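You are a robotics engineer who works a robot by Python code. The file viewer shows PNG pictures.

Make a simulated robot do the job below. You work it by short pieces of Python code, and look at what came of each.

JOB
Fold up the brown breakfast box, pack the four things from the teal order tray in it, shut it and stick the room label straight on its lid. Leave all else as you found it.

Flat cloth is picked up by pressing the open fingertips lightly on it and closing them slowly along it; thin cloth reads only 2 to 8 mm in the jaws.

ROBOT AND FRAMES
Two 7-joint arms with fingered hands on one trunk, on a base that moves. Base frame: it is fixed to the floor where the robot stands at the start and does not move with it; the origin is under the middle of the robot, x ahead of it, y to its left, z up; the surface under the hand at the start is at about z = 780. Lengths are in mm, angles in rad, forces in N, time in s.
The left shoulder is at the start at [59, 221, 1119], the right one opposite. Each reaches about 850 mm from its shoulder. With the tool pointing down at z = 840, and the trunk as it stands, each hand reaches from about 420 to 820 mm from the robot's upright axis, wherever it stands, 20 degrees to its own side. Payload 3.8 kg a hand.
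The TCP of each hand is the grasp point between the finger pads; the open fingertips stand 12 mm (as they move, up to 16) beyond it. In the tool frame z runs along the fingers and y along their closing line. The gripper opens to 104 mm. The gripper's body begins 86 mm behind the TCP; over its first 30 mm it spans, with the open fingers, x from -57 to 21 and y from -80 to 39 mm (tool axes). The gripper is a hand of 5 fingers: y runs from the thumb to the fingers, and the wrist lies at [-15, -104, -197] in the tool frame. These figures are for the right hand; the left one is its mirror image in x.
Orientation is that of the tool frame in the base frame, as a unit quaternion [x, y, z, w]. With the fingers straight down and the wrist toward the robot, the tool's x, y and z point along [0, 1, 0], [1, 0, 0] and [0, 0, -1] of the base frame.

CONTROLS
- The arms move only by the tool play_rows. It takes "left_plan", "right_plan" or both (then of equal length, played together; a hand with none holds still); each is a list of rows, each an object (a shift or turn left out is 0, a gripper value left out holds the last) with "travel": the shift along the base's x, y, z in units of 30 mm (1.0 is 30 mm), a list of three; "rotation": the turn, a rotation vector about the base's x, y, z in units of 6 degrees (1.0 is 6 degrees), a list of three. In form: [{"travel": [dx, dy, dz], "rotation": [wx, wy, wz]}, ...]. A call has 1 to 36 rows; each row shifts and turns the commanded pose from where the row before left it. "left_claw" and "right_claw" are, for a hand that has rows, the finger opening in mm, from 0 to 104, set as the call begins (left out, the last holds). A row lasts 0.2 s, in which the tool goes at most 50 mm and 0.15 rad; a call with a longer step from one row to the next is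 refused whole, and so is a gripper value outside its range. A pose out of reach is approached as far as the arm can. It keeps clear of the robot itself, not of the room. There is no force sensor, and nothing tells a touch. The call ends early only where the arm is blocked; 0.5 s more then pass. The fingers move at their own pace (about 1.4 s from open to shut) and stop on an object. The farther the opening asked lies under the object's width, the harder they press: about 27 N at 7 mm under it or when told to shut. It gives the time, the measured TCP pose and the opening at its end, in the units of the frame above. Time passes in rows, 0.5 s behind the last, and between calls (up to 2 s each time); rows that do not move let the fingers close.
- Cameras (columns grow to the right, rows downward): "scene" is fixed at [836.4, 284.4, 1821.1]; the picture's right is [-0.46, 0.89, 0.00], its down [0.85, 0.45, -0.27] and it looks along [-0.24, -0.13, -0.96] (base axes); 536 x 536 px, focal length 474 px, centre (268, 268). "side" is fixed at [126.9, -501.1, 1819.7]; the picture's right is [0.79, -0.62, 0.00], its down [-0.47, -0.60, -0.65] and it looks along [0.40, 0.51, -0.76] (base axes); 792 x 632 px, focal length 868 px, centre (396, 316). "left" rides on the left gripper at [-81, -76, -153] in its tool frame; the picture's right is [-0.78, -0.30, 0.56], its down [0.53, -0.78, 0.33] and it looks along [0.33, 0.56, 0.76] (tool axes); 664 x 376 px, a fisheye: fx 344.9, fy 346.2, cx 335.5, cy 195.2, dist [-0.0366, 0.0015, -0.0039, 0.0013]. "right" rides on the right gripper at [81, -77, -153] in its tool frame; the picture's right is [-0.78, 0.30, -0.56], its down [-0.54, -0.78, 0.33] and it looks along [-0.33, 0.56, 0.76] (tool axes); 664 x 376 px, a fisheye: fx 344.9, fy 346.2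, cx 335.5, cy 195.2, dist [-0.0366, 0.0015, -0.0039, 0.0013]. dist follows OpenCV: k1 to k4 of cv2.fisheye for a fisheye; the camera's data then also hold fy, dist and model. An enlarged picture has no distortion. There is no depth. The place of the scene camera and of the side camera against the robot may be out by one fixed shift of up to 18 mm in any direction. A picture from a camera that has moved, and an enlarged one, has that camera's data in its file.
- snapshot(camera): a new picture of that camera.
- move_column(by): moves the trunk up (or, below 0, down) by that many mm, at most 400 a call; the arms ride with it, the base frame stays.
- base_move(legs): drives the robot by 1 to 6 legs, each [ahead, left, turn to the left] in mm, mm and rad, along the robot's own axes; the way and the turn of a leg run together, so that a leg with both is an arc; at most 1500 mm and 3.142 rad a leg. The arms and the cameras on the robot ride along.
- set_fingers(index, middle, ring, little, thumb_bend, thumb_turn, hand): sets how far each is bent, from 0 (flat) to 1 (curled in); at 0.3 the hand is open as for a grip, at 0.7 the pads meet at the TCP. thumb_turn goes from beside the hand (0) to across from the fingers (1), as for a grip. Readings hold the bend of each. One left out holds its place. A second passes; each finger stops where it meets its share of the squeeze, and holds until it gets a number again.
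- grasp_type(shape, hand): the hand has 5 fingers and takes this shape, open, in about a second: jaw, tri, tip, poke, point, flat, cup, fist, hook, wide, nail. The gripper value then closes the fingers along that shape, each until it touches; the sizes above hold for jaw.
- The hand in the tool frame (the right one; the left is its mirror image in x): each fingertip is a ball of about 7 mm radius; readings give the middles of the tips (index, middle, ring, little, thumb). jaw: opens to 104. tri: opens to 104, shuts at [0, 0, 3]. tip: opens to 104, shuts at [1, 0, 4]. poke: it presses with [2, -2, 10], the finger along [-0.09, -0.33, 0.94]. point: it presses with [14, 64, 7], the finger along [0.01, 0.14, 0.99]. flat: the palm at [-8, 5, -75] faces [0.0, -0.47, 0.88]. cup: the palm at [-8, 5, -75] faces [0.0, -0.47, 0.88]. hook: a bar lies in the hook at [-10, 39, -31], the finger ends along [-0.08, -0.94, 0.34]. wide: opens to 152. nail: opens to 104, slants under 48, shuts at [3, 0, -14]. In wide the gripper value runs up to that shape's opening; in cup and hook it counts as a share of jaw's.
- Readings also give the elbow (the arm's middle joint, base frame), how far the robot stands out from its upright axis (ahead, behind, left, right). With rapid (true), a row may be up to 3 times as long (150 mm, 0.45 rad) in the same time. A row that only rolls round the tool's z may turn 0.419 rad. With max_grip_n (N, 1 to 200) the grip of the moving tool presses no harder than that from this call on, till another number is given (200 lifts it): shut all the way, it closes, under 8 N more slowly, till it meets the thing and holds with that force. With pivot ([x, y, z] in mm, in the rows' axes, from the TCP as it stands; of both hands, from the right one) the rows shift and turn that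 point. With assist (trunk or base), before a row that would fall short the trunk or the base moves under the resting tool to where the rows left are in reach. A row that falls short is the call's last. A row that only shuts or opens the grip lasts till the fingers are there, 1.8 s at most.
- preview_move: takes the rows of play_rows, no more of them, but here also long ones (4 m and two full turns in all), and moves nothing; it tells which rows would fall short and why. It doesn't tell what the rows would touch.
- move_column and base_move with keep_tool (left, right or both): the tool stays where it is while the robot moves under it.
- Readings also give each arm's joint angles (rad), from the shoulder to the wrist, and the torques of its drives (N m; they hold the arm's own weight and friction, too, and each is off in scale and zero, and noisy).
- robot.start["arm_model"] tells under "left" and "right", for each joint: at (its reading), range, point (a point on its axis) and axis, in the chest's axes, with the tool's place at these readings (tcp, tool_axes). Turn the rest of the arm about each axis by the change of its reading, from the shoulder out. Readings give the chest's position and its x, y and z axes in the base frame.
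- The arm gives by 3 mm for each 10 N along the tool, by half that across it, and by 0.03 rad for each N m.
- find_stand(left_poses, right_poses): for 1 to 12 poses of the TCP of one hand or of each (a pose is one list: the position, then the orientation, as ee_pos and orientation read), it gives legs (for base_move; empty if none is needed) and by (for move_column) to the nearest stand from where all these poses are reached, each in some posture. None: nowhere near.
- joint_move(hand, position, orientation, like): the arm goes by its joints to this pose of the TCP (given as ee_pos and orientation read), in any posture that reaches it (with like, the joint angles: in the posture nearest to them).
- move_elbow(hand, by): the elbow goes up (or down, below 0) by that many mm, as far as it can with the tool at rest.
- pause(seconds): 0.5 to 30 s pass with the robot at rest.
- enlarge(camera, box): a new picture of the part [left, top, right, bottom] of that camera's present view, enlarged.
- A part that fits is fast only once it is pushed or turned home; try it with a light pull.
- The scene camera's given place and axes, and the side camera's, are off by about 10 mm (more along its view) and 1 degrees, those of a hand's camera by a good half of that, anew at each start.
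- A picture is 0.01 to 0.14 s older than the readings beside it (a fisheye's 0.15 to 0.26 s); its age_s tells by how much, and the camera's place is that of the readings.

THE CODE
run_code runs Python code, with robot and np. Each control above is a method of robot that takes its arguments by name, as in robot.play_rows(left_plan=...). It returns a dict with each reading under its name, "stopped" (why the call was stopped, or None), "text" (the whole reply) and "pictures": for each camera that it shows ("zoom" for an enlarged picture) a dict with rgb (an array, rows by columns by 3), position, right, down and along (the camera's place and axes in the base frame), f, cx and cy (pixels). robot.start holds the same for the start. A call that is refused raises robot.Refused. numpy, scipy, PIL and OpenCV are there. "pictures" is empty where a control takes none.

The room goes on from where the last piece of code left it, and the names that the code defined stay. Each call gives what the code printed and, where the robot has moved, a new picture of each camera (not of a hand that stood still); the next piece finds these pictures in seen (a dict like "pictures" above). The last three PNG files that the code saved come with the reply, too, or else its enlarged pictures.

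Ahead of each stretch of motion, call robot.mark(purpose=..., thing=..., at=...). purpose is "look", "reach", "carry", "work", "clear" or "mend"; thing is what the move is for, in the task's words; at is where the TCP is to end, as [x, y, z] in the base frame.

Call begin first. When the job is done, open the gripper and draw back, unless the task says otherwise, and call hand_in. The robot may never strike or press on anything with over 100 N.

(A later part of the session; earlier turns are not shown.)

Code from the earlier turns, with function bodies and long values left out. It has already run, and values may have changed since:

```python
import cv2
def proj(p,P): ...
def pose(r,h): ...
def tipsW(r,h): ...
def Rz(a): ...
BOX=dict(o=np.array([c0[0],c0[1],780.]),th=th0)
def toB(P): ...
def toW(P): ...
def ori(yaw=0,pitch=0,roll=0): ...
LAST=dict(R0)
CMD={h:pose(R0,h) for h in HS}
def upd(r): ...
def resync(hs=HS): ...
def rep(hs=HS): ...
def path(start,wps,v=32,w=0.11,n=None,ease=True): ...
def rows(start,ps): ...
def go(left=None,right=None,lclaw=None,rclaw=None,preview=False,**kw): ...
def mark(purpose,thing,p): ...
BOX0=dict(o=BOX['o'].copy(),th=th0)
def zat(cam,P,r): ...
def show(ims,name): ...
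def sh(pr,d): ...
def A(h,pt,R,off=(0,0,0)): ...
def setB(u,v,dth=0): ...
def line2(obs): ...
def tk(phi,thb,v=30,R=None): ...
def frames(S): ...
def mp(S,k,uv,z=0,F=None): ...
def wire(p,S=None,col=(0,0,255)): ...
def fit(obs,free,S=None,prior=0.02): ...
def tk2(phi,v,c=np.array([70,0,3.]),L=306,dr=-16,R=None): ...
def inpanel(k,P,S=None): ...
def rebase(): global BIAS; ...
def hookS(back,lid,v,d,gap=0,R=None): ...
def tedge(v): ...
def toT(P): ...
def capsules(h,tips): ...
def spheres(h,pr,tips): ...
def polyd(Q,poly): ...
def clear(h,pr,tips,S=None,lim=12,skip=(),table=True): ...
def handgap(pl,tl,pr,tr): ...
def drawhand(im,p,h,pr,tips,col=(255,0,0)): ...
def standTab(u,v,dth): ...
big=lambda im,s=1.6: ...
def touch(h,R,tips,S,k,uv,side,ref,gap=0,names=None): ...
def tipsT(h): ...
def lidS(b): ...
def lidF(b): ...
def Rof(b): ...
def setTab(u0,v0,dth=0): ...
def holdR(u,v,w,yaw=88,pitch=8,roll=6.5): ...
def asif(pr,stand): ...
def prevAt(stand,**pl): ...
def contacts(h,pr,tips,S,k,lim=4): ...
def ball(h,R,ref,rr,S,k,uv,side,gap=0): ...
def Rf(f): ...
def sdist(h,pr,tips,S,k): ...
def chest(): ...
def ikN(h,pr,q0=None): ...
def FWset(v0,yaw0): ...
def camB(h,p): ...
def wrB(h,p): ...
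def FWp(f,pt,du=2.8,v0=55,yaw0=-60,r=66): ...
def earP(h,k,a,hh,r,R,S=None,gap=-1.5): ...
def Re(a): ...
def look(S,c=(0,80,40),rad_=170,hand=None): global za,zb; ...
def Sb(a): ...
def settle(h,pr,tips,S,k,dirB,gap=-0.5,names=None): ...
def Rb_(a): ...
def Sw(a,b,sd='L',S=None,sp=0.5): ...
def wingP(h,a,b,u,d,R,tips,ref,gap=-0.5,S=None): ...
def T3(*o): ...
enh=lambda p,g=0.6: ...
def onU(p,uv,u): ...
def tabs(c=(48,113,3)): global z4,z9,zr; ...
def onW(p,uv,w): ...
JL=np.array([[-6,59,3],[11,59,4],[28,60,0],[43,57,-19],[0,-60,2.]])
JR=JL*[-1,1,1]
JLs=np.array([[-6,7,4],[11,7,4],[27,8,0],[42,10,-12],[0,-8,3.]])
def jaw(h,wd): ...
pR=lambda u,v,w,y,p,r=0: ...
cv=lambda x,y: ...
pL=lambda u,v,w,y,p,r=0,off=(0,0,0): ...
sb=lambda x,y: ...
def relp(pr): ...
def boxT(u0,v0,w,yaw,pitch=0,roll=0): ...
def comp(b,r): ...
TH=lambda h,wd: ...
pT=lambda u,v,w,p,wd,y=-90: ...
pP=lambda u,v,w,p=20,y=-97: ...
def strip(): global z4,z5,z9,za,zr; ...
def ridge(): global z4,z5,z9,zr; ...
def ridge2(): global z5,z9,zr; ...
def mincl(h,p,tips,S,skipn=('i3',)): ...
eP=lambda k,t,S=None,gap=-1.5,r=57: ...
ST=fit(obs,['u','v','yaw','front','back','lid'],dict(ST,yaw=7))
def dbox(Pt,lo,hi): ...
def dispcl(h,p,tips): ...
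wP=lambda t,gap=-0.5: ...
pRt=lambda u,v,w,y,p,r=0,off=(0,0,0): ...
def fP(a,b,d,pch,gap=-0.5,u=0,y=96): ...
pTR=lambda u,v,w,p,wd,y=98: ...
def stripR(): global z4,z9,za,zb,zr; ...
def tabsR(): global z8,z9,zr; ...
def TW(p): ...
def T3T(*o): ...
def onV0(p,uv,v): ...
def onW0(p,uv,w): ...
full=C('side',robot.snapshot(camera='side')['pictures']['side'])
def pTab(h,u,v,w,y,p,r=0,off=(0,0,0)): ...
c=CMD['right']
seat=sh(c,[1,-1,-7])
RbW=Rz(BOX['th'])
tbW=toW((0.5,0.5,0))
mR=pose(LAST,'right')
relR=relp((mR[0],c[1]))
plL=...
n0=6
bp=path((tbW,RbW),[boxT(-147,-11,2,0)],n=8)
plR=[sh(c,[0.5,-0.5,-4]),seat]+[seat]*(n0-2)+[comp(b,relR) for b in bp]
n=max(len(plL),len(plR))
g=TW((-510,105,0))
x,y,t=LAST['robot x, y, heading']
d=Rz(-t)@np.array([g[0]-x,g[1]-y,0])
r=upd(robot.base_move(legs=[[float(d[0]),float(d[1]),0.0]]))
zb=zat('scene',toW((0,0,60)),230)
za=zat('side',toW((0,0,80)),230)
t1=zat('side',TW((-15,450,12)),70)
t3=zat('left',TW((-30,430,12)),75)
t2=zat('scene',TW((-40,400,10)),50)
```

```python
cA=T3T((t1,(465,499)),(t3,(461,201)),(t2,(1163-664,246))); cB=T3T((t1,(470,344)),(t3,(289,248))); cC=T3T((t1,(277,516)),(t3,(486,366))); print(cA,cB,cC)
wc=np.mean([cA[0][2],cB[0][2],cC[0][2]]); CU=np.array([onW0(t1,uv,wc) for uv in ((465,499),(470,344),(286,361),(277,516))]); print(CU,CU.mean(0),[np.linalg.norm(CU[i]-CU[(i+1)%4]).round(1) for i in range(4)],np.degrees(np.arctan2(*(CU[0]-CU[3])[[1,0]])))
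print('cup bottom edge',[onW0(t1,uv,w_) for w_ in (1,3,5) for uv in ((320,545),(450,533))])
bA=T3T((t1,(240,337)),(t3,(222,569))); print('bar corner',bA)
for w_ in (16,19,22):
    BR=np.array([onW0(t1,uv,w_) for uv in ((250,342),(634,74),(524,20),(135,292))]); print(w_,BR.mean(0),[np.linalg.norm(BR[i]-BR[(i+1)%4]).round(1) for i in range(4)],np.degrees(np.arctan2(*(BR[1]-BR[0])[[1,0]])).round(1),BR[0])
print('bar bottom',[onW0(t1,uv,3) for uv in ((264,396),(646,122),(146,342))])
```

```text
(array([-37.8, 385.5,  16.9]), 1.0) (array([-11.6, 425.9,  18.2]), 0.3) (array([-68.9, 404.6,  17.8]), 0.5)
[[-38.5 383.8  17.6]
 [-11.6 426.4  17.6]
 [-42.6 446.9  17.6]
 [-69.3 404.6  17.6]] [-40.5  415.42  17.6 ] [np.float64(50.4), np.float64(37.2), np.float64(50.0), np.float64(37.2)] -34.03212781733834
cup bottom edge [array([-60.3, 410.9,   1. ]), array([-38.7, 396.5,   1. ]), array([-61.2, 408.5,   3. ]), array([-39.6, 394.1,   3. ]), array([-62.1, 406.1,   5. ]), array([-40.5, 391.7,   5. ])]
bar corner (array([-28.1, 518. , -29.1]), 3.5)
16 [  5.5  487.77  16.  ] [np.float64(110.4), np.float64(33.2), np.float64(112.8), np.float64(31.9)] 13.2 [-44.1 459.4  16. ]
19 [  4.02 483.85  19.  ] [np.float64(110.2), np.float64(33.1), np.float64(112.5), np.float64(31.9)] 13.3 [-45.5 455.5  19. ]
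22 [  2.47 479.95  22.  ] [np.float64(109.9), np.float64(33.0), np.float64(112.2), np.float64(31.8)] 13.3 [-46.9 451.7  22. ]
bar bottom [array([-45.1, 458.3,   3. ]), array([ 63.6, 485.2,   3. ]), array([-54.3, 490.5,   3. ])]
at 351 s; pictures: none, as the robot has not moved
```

```python
def grasp(u,v,w,yaw,xoff=5,pitch=1.0): return pTab('left',u,v,w,yaw,pitch,0,(xoff,0,4))
up=lambda p,d:(p[0]+np.array([0,0,d]),p[1])
gC=grasp(-40.5,415.4,12.3,-34)
plL=path(CMD['left'],[up(gC,62),up(gC,22),gC],v=26)
c=CMD['right']; pJ=lambda u,v,w,y,p,r=0: A('right',[u,v,w],ori(y,p,r),JR[1])
plR=[sh(c,[0,0,-1]),sh(c,[0,0,-1.5]),sh(c,[0,0,-1.5])]+path(c,[pRt(2,-114,70,96,3),pRt(-4,-122,118,88,8),pRt(-35,-215,165,58,28)],v=30,w=0.11)
n=max(len(plL),len(plR)); r=robot.preview_move(left_plan=rows(CMD['left'],plL+[plL[-1]]*(n-len(plL))),right_plan=rows(CMD['right'],plR+[plR[-1]]*(n-len(plR)))); print(len(plL),len(plR),r['text'][:400])
print(toT(gC[0]+jaw('left',62)@gC[1].T).round(0).tolist())
print([clear('right',p,jaw('right',50),lim=5) for p in plR[3::2]])
print(ikN('left',gC)[0],ikN('right',plR[-1])[0])
```

```text
9 15 every row is in reach
left fingertips at the last pose, as now bent (base frame): [[534.0, 748.0, 794.0], [543.0, 763.0, 793.0], [551.0, 777.0, 797.0], [560.0, 788.0, 809.0], [482.0, 785.0, 792.0]]
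right fingertips at the last pose, as now bent (base frame): [[539.0, 260.0, 948.0], [552.0, 251.0, 948.0], [565.0, 241.0, 951.0], [577.0, 230.0, 961.0], [535.0, 242.0, 940.0]]
[[-15.0, 385.0, 10.0], [-6.0, 399.0, 9.0], [4.0, 412.0, 13.0], [12.0, 425.0, 30.0], [-76.0, 433.0, 13.0]]
[{}, {}, {}, {}, {}, {}]
[ 0.07  0.47  0.15  1.83 -2.27  1.28  2.53] [ 0.03  1.35 -0.18  2.01 -0.91  0.6   2.02]
at 351 s; pictures: scene, side
```

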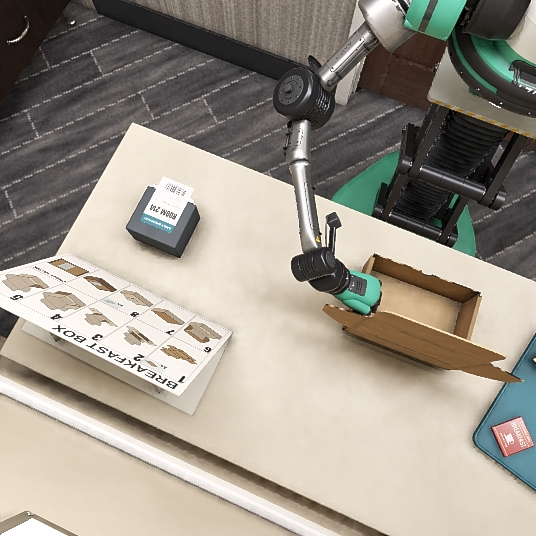

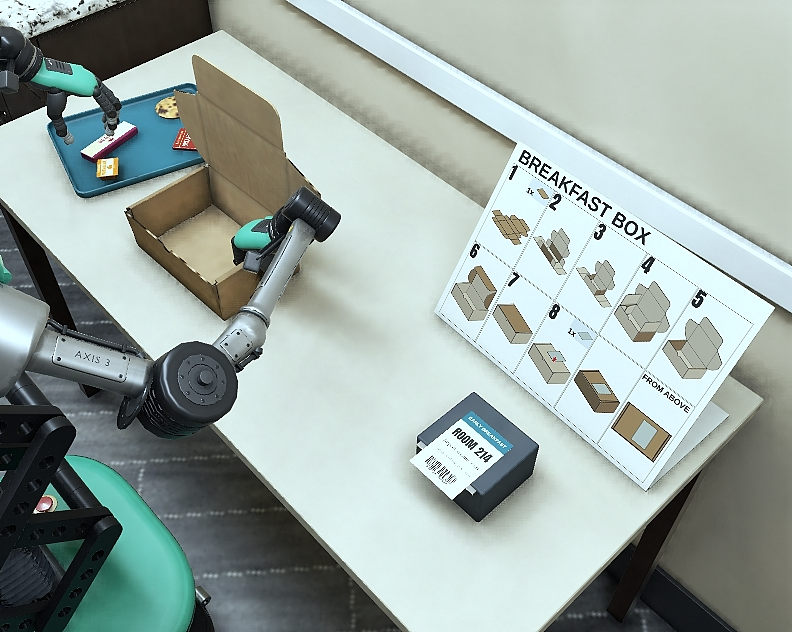

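```python
def jaw(h,wd):
    t=wd/104; T=JLs+(JL-JLs)*t; T[:4,2]+=4*t*(1-t)*np.array([0.8,0.5,0.3,3]); return T*([1,1,1] if h=='left' else [-1,1,1])
gC=grasp(-40.5,415.4,13.0,-34)
plL=path(CMD['left'],[up(gC,62),up(gC,22),gC],v=22)
mark('reach','marmalade cup',gC[0])
go(left=plL,right=plR,lclaw=60,rclaw=56); rep()
def tipsTab(h): return toT(tipsW(LAST,h)).round(1).tolist()
print(tipsTab('left'))
t1=zat('side',TW((-40,415,12)),60); t3=zat('left',TW((-40,415,12)),50)
show([t1],'a.png'); show([enh(t3,0.8)],'b.png')
zb=zat('scene',toW((0,-60,40)),110); show([big(enh(zb),1.4)],'c.png')
```

```text
left tcp [-26.7 306.4  17.2] ypr [-34.    0.9   0.2] err [-2.3 -0.9  0.2] [ 0.2  0.  -0. ] w 60.0 jaw q [ 0.08  0.39  0.2   1.83 -2.33  1.35  2.47]
   tips [[0.5, 280.9, 13.7], [10.7, 294.6, 13.6], [19.1, 308.1, 18.4], [29.6, 319.1, 29.3], [-57.1, 328.1, 13.9]]
right tcp [ -35.2 -215.8  165.1] ypr [58.1 28.1  0. ] err [-0.2 -0.8  0.1] [ 0.1 -0.   0.1] w 55.6 jaw q [-0.02  1.16 -0.02  2.01 -1.15  0.75  2.17]
   tips [[-23.4, -184.2, 178.4], [-8.0, -193.6, 178.2], [4.5, -202.9, 182.6], [14.8, -214.6, 193.8], [-51.6, -241.8, 145.7]]
[[-18.5, 384.9, 13.7], [-8.3, 398.6, 13.6], [0.1, 412.1, 18.4], [10.6, 423.1, 29.3], [-76.1, 432.1, 13.9]]
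at 355 s; pictures: scene, right, left, side, a.png, b.png, c.png
```

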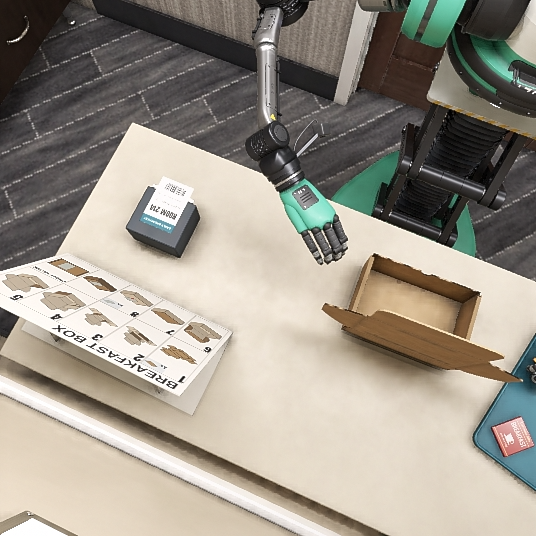

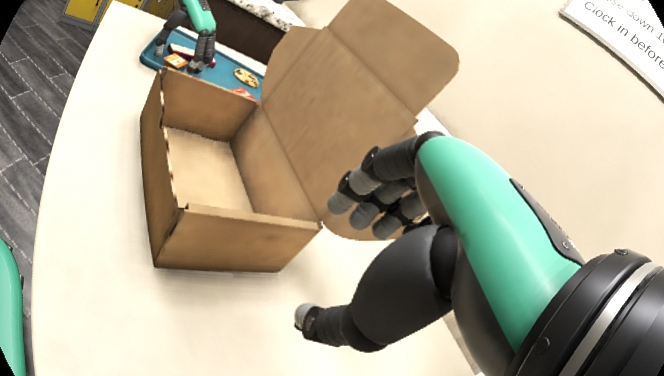

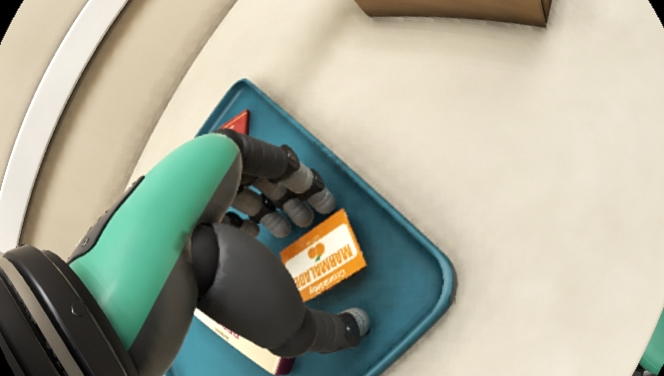

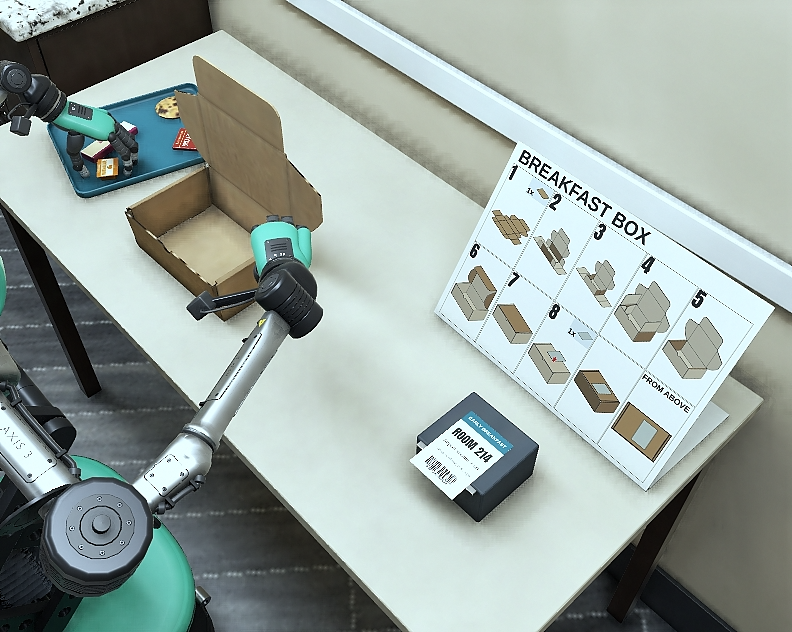

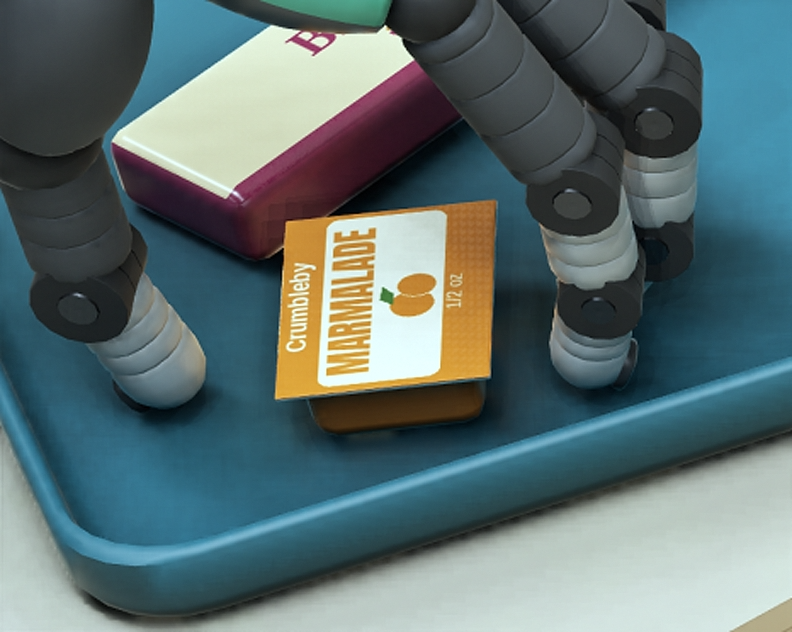

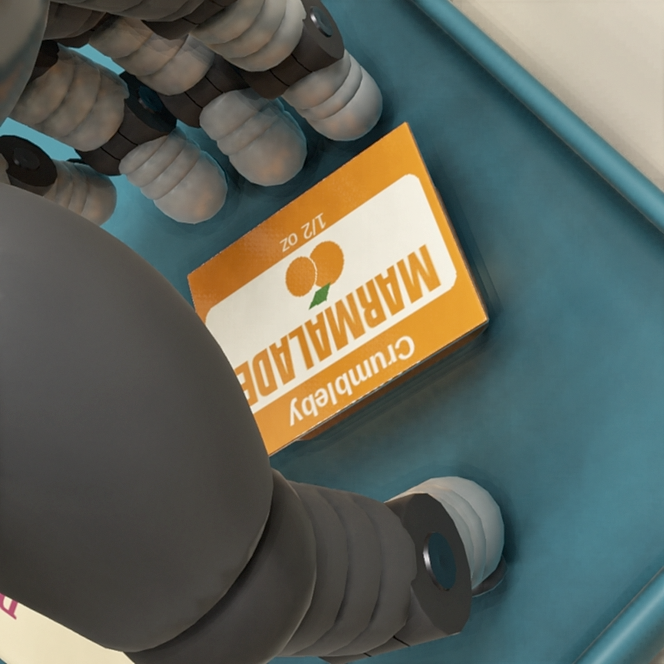

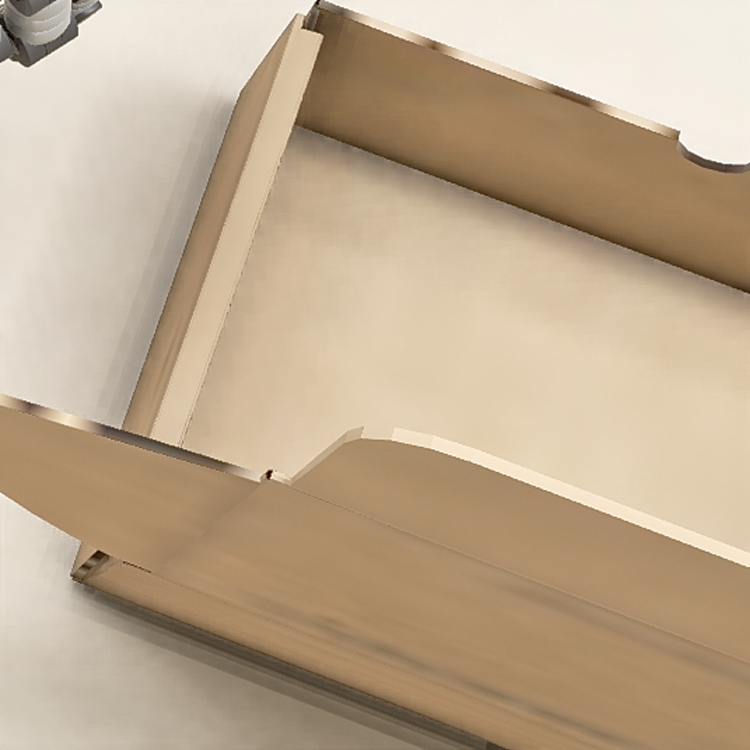

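```python
def place(u,v,w,yaw=-90,xoff=5,pitch=1.0): return A('left',(u,v,w),ori(yaw,pitch,0),np.array([xoff,0,4.]))
def shut(h,n,claw=0):
    r=upd(robot.play_rows(**{h+'_plan':[{}],h+'_claw':claw,'max_grip_n':n})); return LAST[h+'_gripper_width']
pC=place(-26,40,12.0)
carry=path(gC,[up(gC,45),pTab('left',-48,340,122,-48,1,0,(5,0,4)),place(-26,100,122,-78),up(pC,78),up(pC,25),pC],v=36,w=0.12)
print([clear('left',p,jaw('left',36),lim=7) for p in carry[6:]],clear('left',pC,jaw('left',50),lim=9))
r=robot.preview_move(left_plan=rows(CMD['left'],carry)); print(len(carry),r['text'][:50])
if 'every row' in r['text']:
    wd_=shut('left',8); print(wd_,LAST['left_fingertips'])
    if 25<wd_<42:
        mark('carry','marmalade cup',pC[0]); go(left=carry); rep(['left'])
        za=zat('side',toW((-10,20,30)),110); t3=zat('left',toW((-26,40,12)),50); show([za],'a.png'); show([enh(t3,0.8)],'b.png')
```

```text
[{}, {}, {}, {}, {}, {}, {}, {}, {}, {}, {'bot:t3': 3, 'bot:i3': 3, 'bot:m3': 3, 'table:t3': 5, 'table:i3': 5, 'table:m3': 5}] {'bot:t3': 3, 'bot:i3': 3, 'bot:m3': 3, 'table:t3': 5, 'table:i3': 5, 'table:m3': 5, 'bot:r3': 7, 'table:r3': 9}
17 every row is in reach
left fingertips at the last 
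30.0 [[-6.4, 21.4, 4.3], [11.3, 19.9, 4.6], [26.6, 18.6, -0.1], [42.9, 17.9, -12.0], [-1.1, -23.8, 3.0]]
left tcp [-32.9  39.1  17.3] ypr [-90.1   1.4   0.1] err [-1.9 -1.   1.3] [-0.4 -0.1 -0.1] w 28.1 jaw q [ 0.49  0.22 -0.44  1.56 -2.17  1.51  2.07]
   tips [[-39.1, 18.1, 13.6], [-21.1, 18.8, 14.1], [-4.5, 19.4, 17.6], [9.9, 21.3, 29.8], [-32.4, 62.8, 14.2]]
at 360 s; pictures: scene, left, side, a.png, b.png
```

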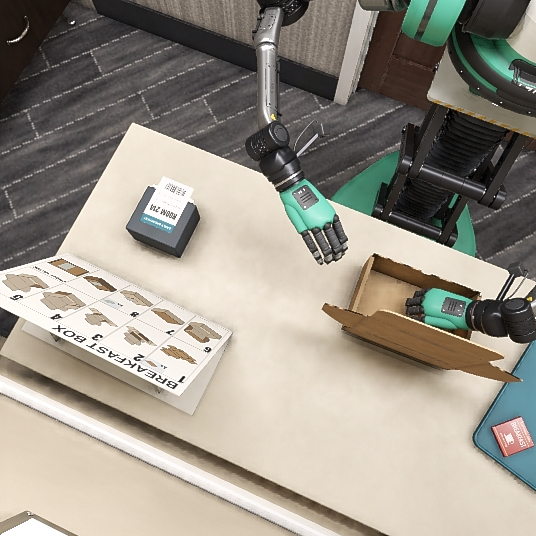

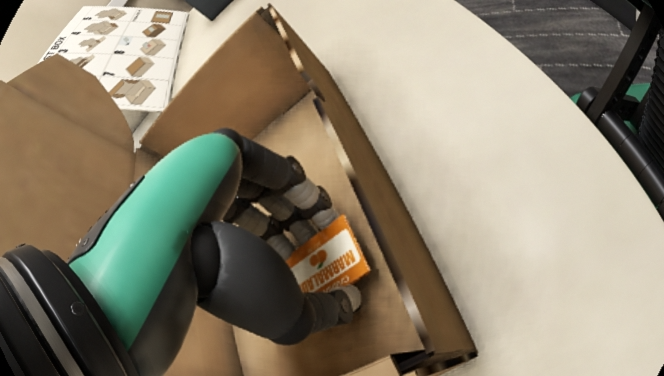

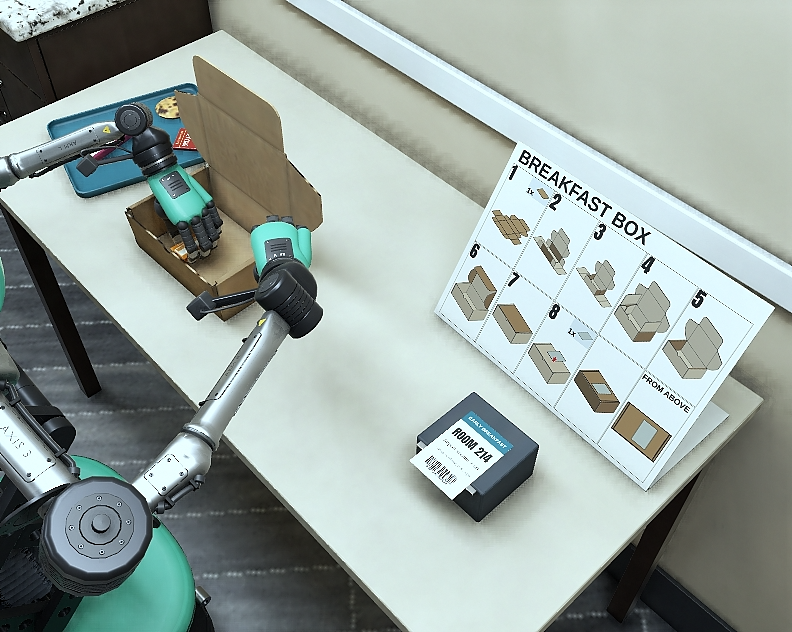

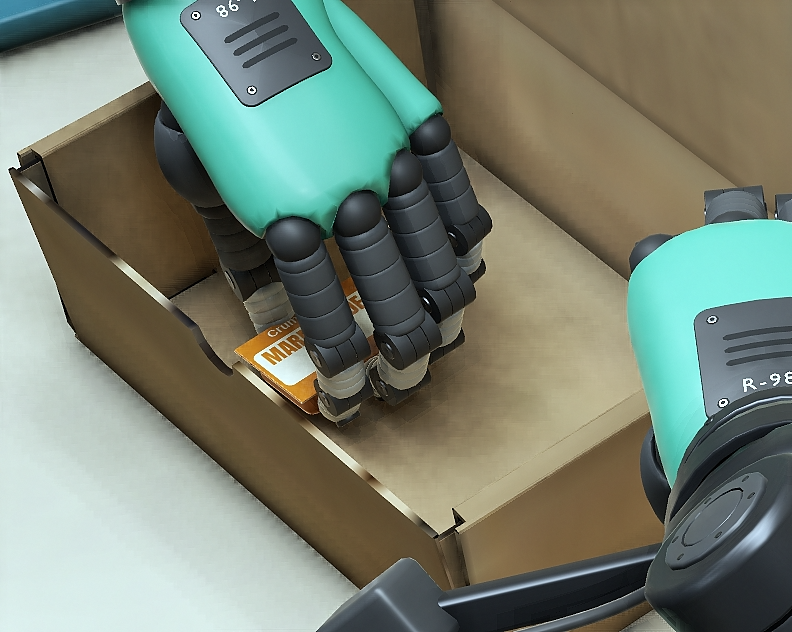

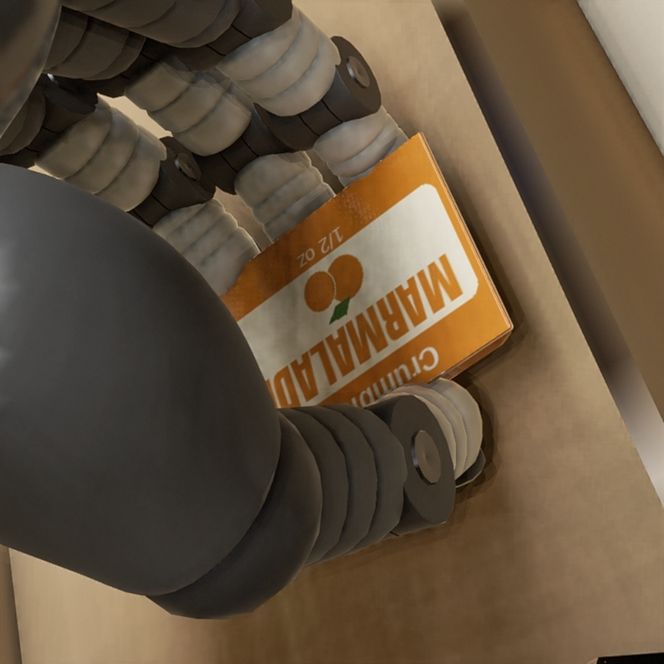

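```python
gB=grasp(4.8,486,12.3,-76.7,xoff=6)
c=up(CMD['left'],-1.2)
pl=[c,c]+path(c,[up(c,45),place(-26,75,118,-86),pTab('left',-25,370,118,-79,1,0,(5,0,4)),up(gB,55),up(gB,20),gB],v=38,w=0.12)
print([clear('left',p,jaw('left',56),lim=7) for p in pl[3:12]])
r=robot.preview_move(left_plan=rows(CMD['left'],pl)); print(len(pl),r['text'][:50])
if 'every row' in r['text']:
    mark('reach','granola bar',gB[0]); go(left=pl,lclaw=56); rep(['left']); print(tipsTab('left'))
    t1=zat('side',TW((5,486,12)),70); t3=zat('left',TW((5,486,12)),70); za=zat('side',toW((-10,20,30)),110)
    show([t1],'a.png'); show([enh(t3,0.8)],'b.png'); show([za],'c.png')
```

```text
[{}, {}, {}, {}, {}, {}, {}, {}, {}]
20 every row is in reach
left fingertips at the last 
left tcp [ 16.9 380.2  17.1] ypr [-76.7   0.9   0.1] err [-1.  -0.5  0.8] [ 0.1 -0.1  0. ] w 54.7 jaw q [ 0.63  0.66 -0.14  1.05 -1.84  1.59  1.6 ]
   tips [[19.3, 344.0, 14.3], [36.5, 349.2, 14.4], [52.7, 352.2, 17.8], [67.6, 353.5, 29.2], [8.3, 415.7, 13.0]]
[[0.3, 448.0, 14.3], [17.5, 453.2, 14.4], [33.7, 456.2, 17.8], [48.6, 457.5, 29.2], [-10.7, 519.7, 13.0]]
at 365 s; pictures: scene, left, side, a.png, b.png, c.png
```

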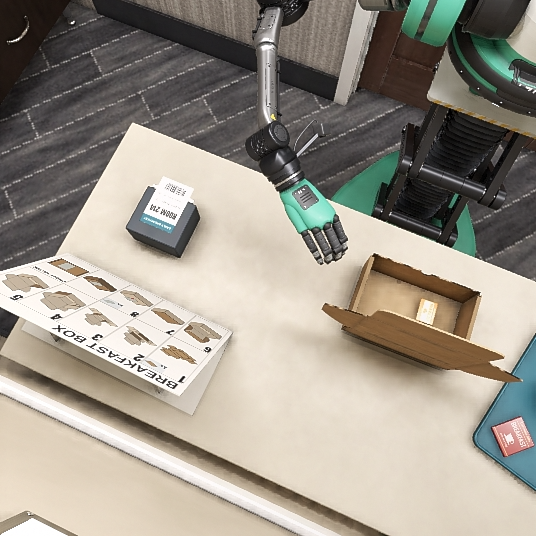

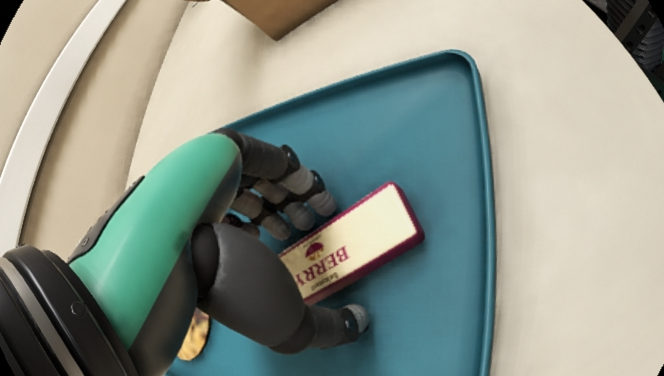

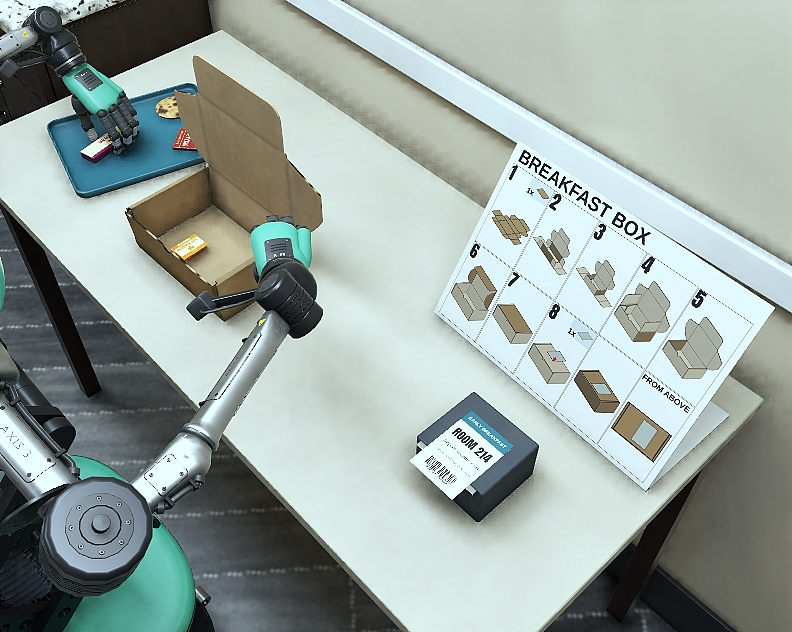

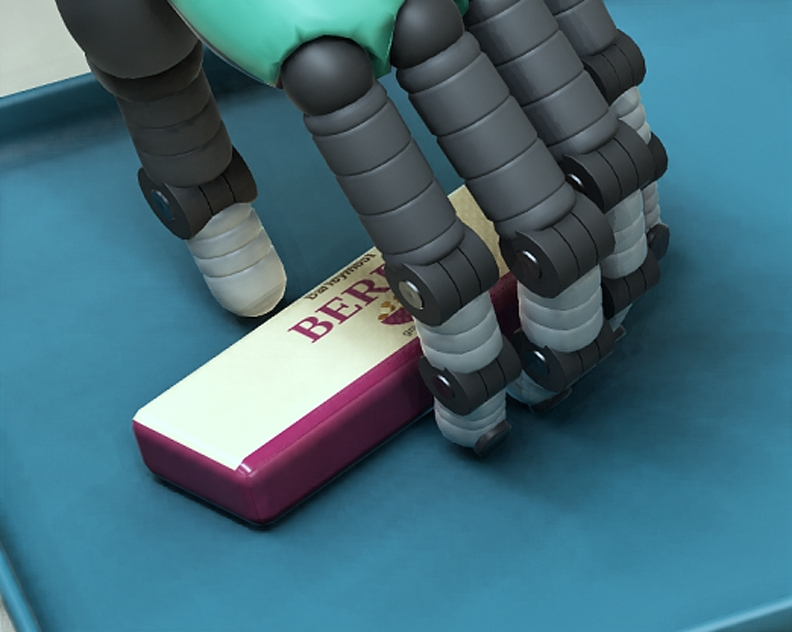

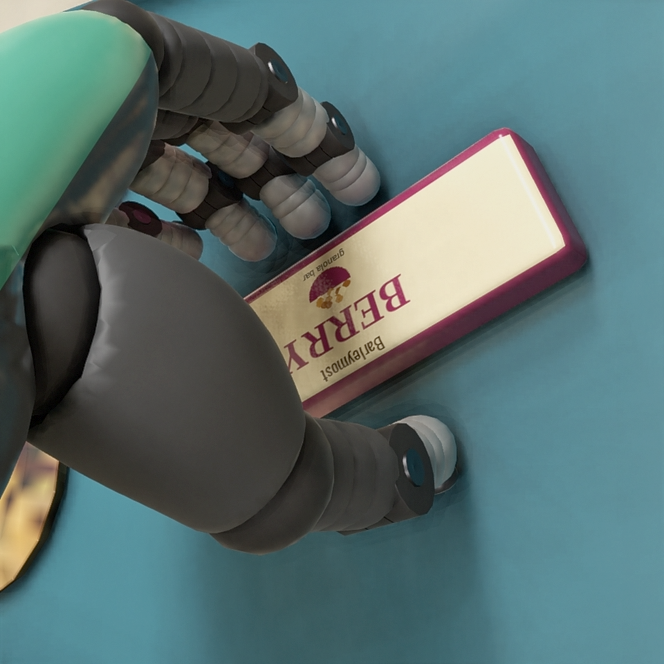

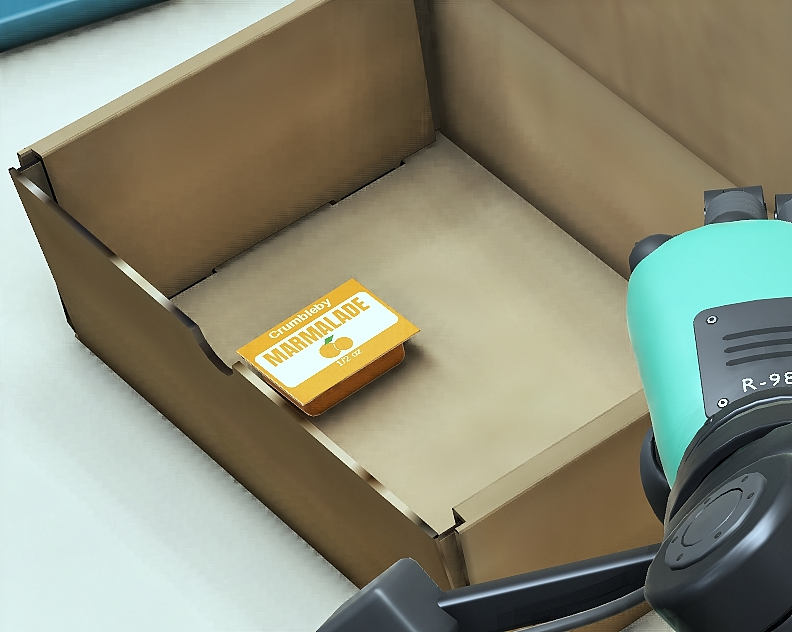

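```python
pB=place(8,-46,10.6,xoff=6)
carry=path(gB,[up(gB,45),pTab('left',-12,380,120,-80,1,0,(6,0,4)),place(0,110,122,-87,6),place(6,-30,105,-90,6),up(pB,45),pB],v=36,w=0.12)
print([clear('left',p,jaw('left',34),lim=9) for p in carry[6:]],clear('left',pB,jaw('left',48),lim=9),min(handgap(p,jaw('left',34),pose(LAST,'right'),tipsT('right')) for p in carry))
r=robot.preview_move(left_plan=rows(CMD['left'],carry)); print(len(carry),r['text'][:50])
if 'every row' in r['text']:
    go(left=[up(gB,-1)],lclaw=0,max_grip_n=10); wd_=LAST['left_gripper_width']; print(wd_)
    if 25<wd_<40:
        mark('carry','granola bar',pB[0]); go(left=carry); rep(['left'])
        za=zat('side',toW((-10,0,30)),110); t3=zat('left',toW((8,-46,12)),70); show([za],'a.png'); show([enh(t3,0.8)],'b.png')
        t1=zat('side',TW((140,450,8)),90); t2=zat('scene',TW((135,390,8)),60); show([t1,t2],'c.png')
```

```text
[{}, {}, {}, {}, {}, {}, {}, {}, {}, {}, {}, {}, {}, {'bot:t3': 6, 'bot:i3': 6, 'bot:m3': 6, 'table:i3': 7, 'table:m3': 7, 'table:t3': 8}, {'bot:t3': 2, 'bot:i3': 2, 'bot:m3': 2, 'table:t3': 3, 'table:i3': 3, 'table:m3': 3, 'bot:r3': 6, 'table:r3': 7}] {'bot:t3': 2, 'bot:i3': 2, 'bot:m3': 2, 'table:m3': 3, 'table:t3': 4, 'table:i3': 4, 'inR:m1': 5, 'bot:r3': 6, 'inR:m2': 6, 'table:r3': 8} (97, 'i1', 'i3')
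21 every row is in reach
left fingertips at the last 
40.1
at 366 s; pictures: scene, left, side
```

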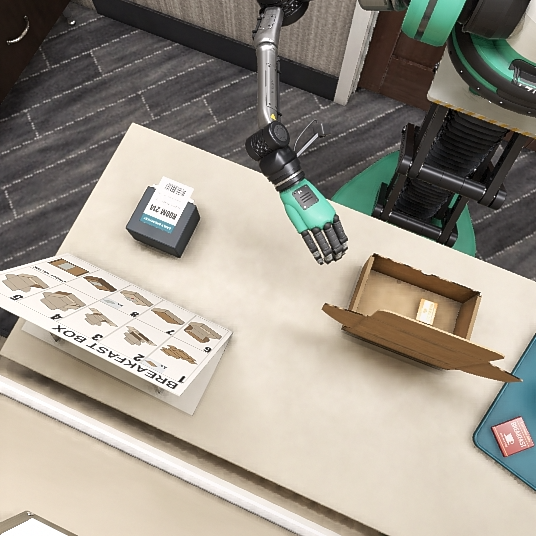

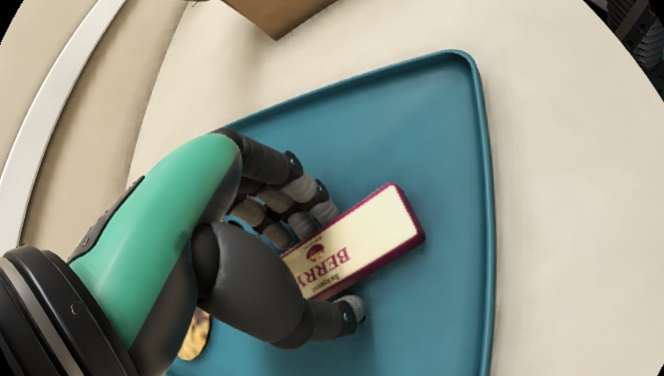

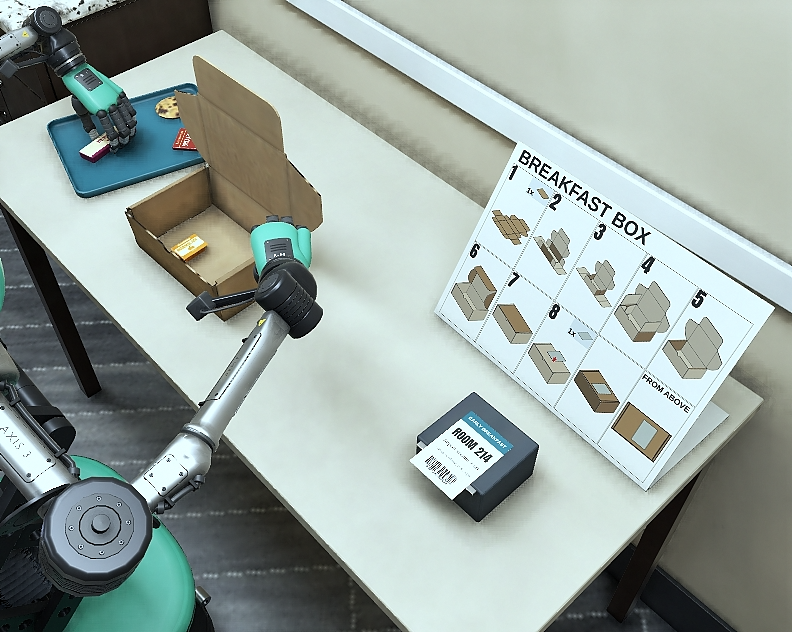

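```python
wd_=shut('left',10); print(wd_,LAST['left_fingertips'])
if 25<wd_<39:
    mark('carry','granola bar',pB[0]); go(left=carry); rep(['left'])
    za=zat('side',toW((-10,0,30)),110); t3=zat('left',toW((8,-46,12)),70); show([za],'a.png'); show([enh(t3,0.8)],'b.png')
    t1=zat('side',TW((140,450,8)),90); t2=zat('scene',TW((135,390,8)),60); show([t1,t2],'c.png')
```

```text
29.1 [[-5.7, 20.1, 3.6], [10.8, 18.6, 3.4], [28.1, 16.9, 0.6], [42.3, 17.1, -13.0], [1.1, -27.1, 3.4]]
left tcp [  0.2 -46.7  16.9] ypr [-90.3   1.3  -0. ] err [-1.8 -0.8  2.3] [-0.3  0.  -0.3] w 27.7 jaw q [ 0.78  0.17 -0.79  1.28 -2.03  1.27  2.19]
   tips [[-5.6, -65.9, 13.3], [10.9, -65.5, 13.9], [27.7, -64.6, 16.2], [42.4, -63.7, 30.2], [1.4, -19.7, 12.9]]
at 371 s; pictures: scene, left, side, a.png, b.png, c.png
```

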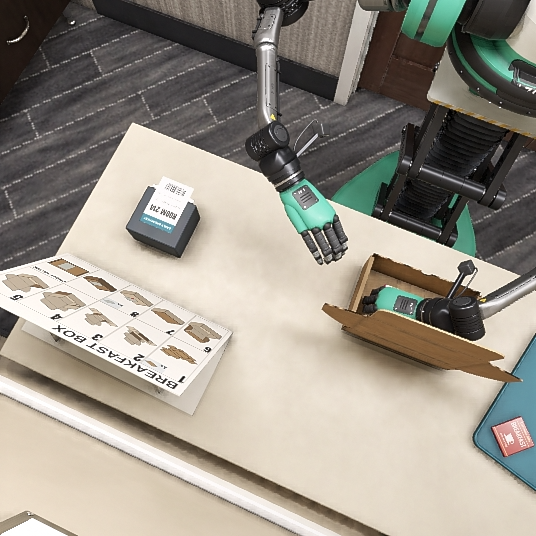

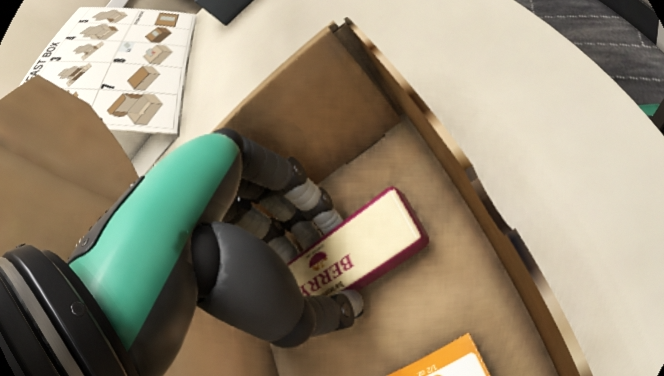

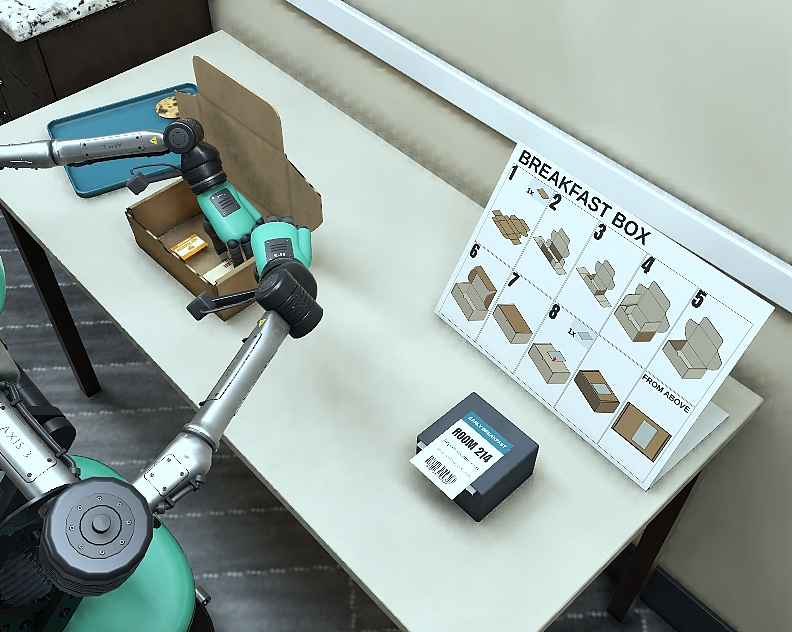

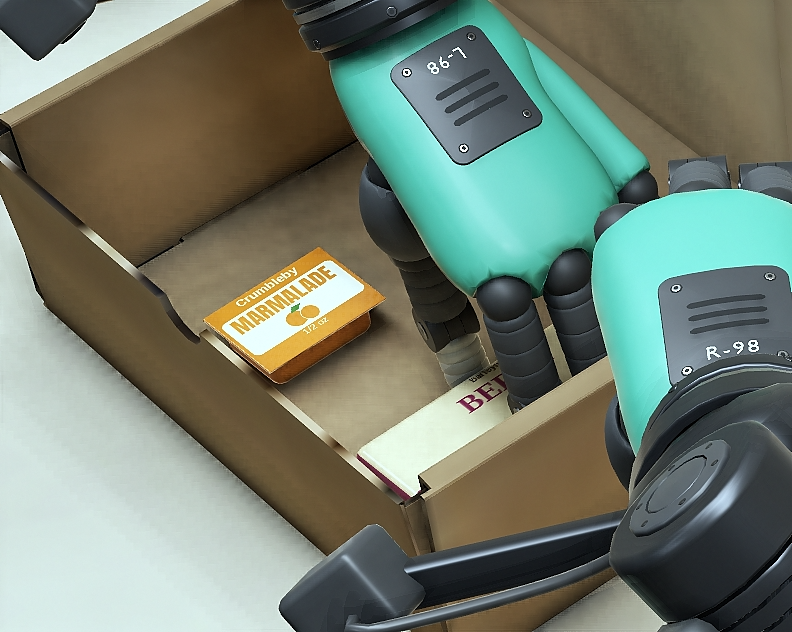

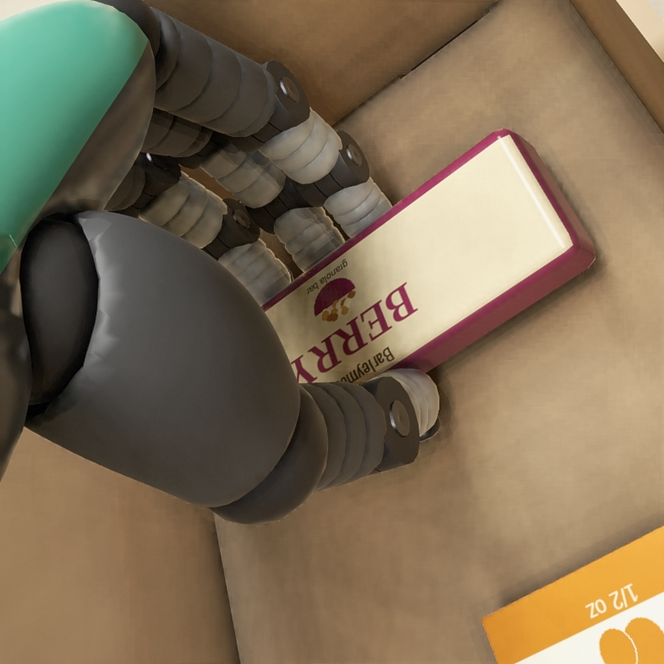

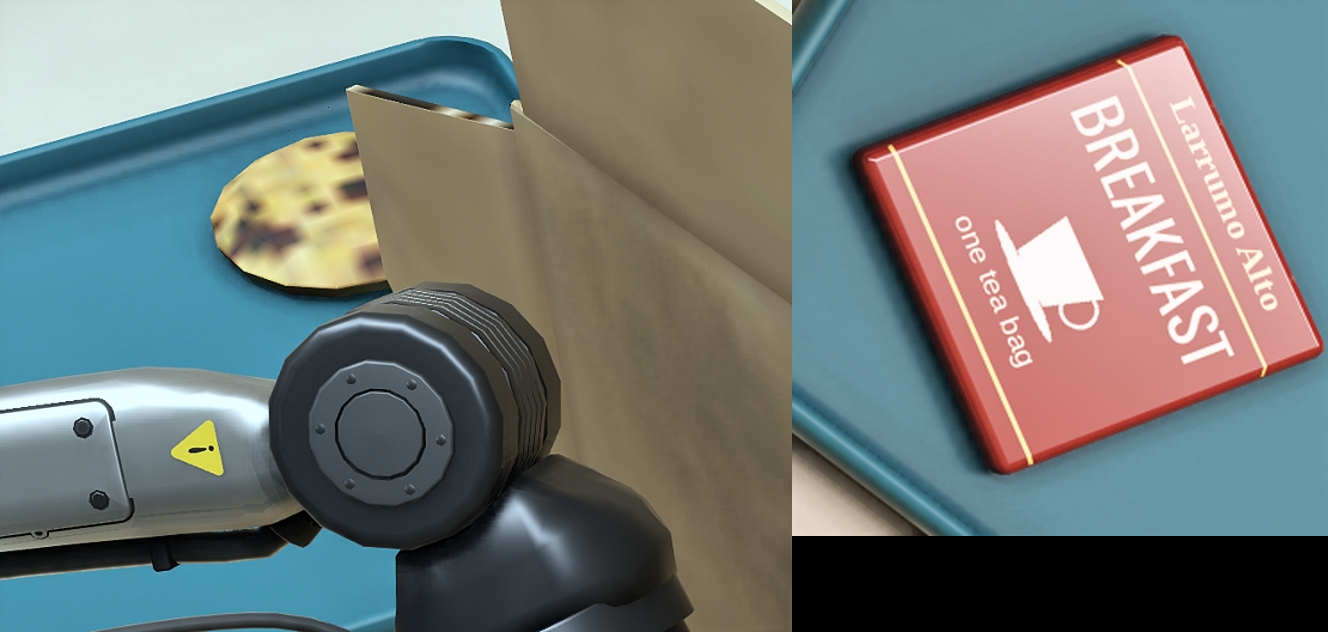

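```python
TE=np.array([onW0(t2,uv,8) for uv in ((60,154),(392,31),(537,353),(205,477))]); print(TE,TE.mean(0),[np.linalg.norm(TE[i]-TE[(i+1)%4]).round(1) for i in range(4)],np.degrees(np.arctan2(*(TE[0]-TE[1])[[1,0]])),np.degrees(np.arctan2(*(TE[3]-TE[2])[[1,0]])))
t2=zat('scene',TW((140,360,8)),75)
def dots(p,Ps,r=7.3,col=(255,0,0),im=None):
    im=np.asarray(p['rgb']).astype(np.uint8).copy() if im is None else im
    for P in Ps:
        q=proj(p,P); rp=r*p['f']/np.linalg.norm(P-p['position']); cv2.circle(im,(int(q[0]),int(q[1])),int(rp),col,1,cv2.LINE_AA)
    return im
ce=TE.mean(0); gT=grasp(ce[0],ce[1],10.4,-48,xoff=19)
show([big(dots(t2,gT[0]+jaw('left',78)@gT[1].T),1.4)],'a.png')
r1=zat('right',TW((140,440,8)),80); show([enh(r1,0.8)],'b.png')
```

```text
[[130.3 345.7   8. ]
 [ 82.7 398.9   8. ]
 [129.1 440.4   8. ]
 [176.  387.8   8. ]] [129.53 393.2    8.  ] [np.float64(71.4), np.float64(62.3), np.float64(70.5), np.float64(62.1)] -48.17983011986422 -48.278687324872486
at 371 s; pictures: a.png, b.png
```

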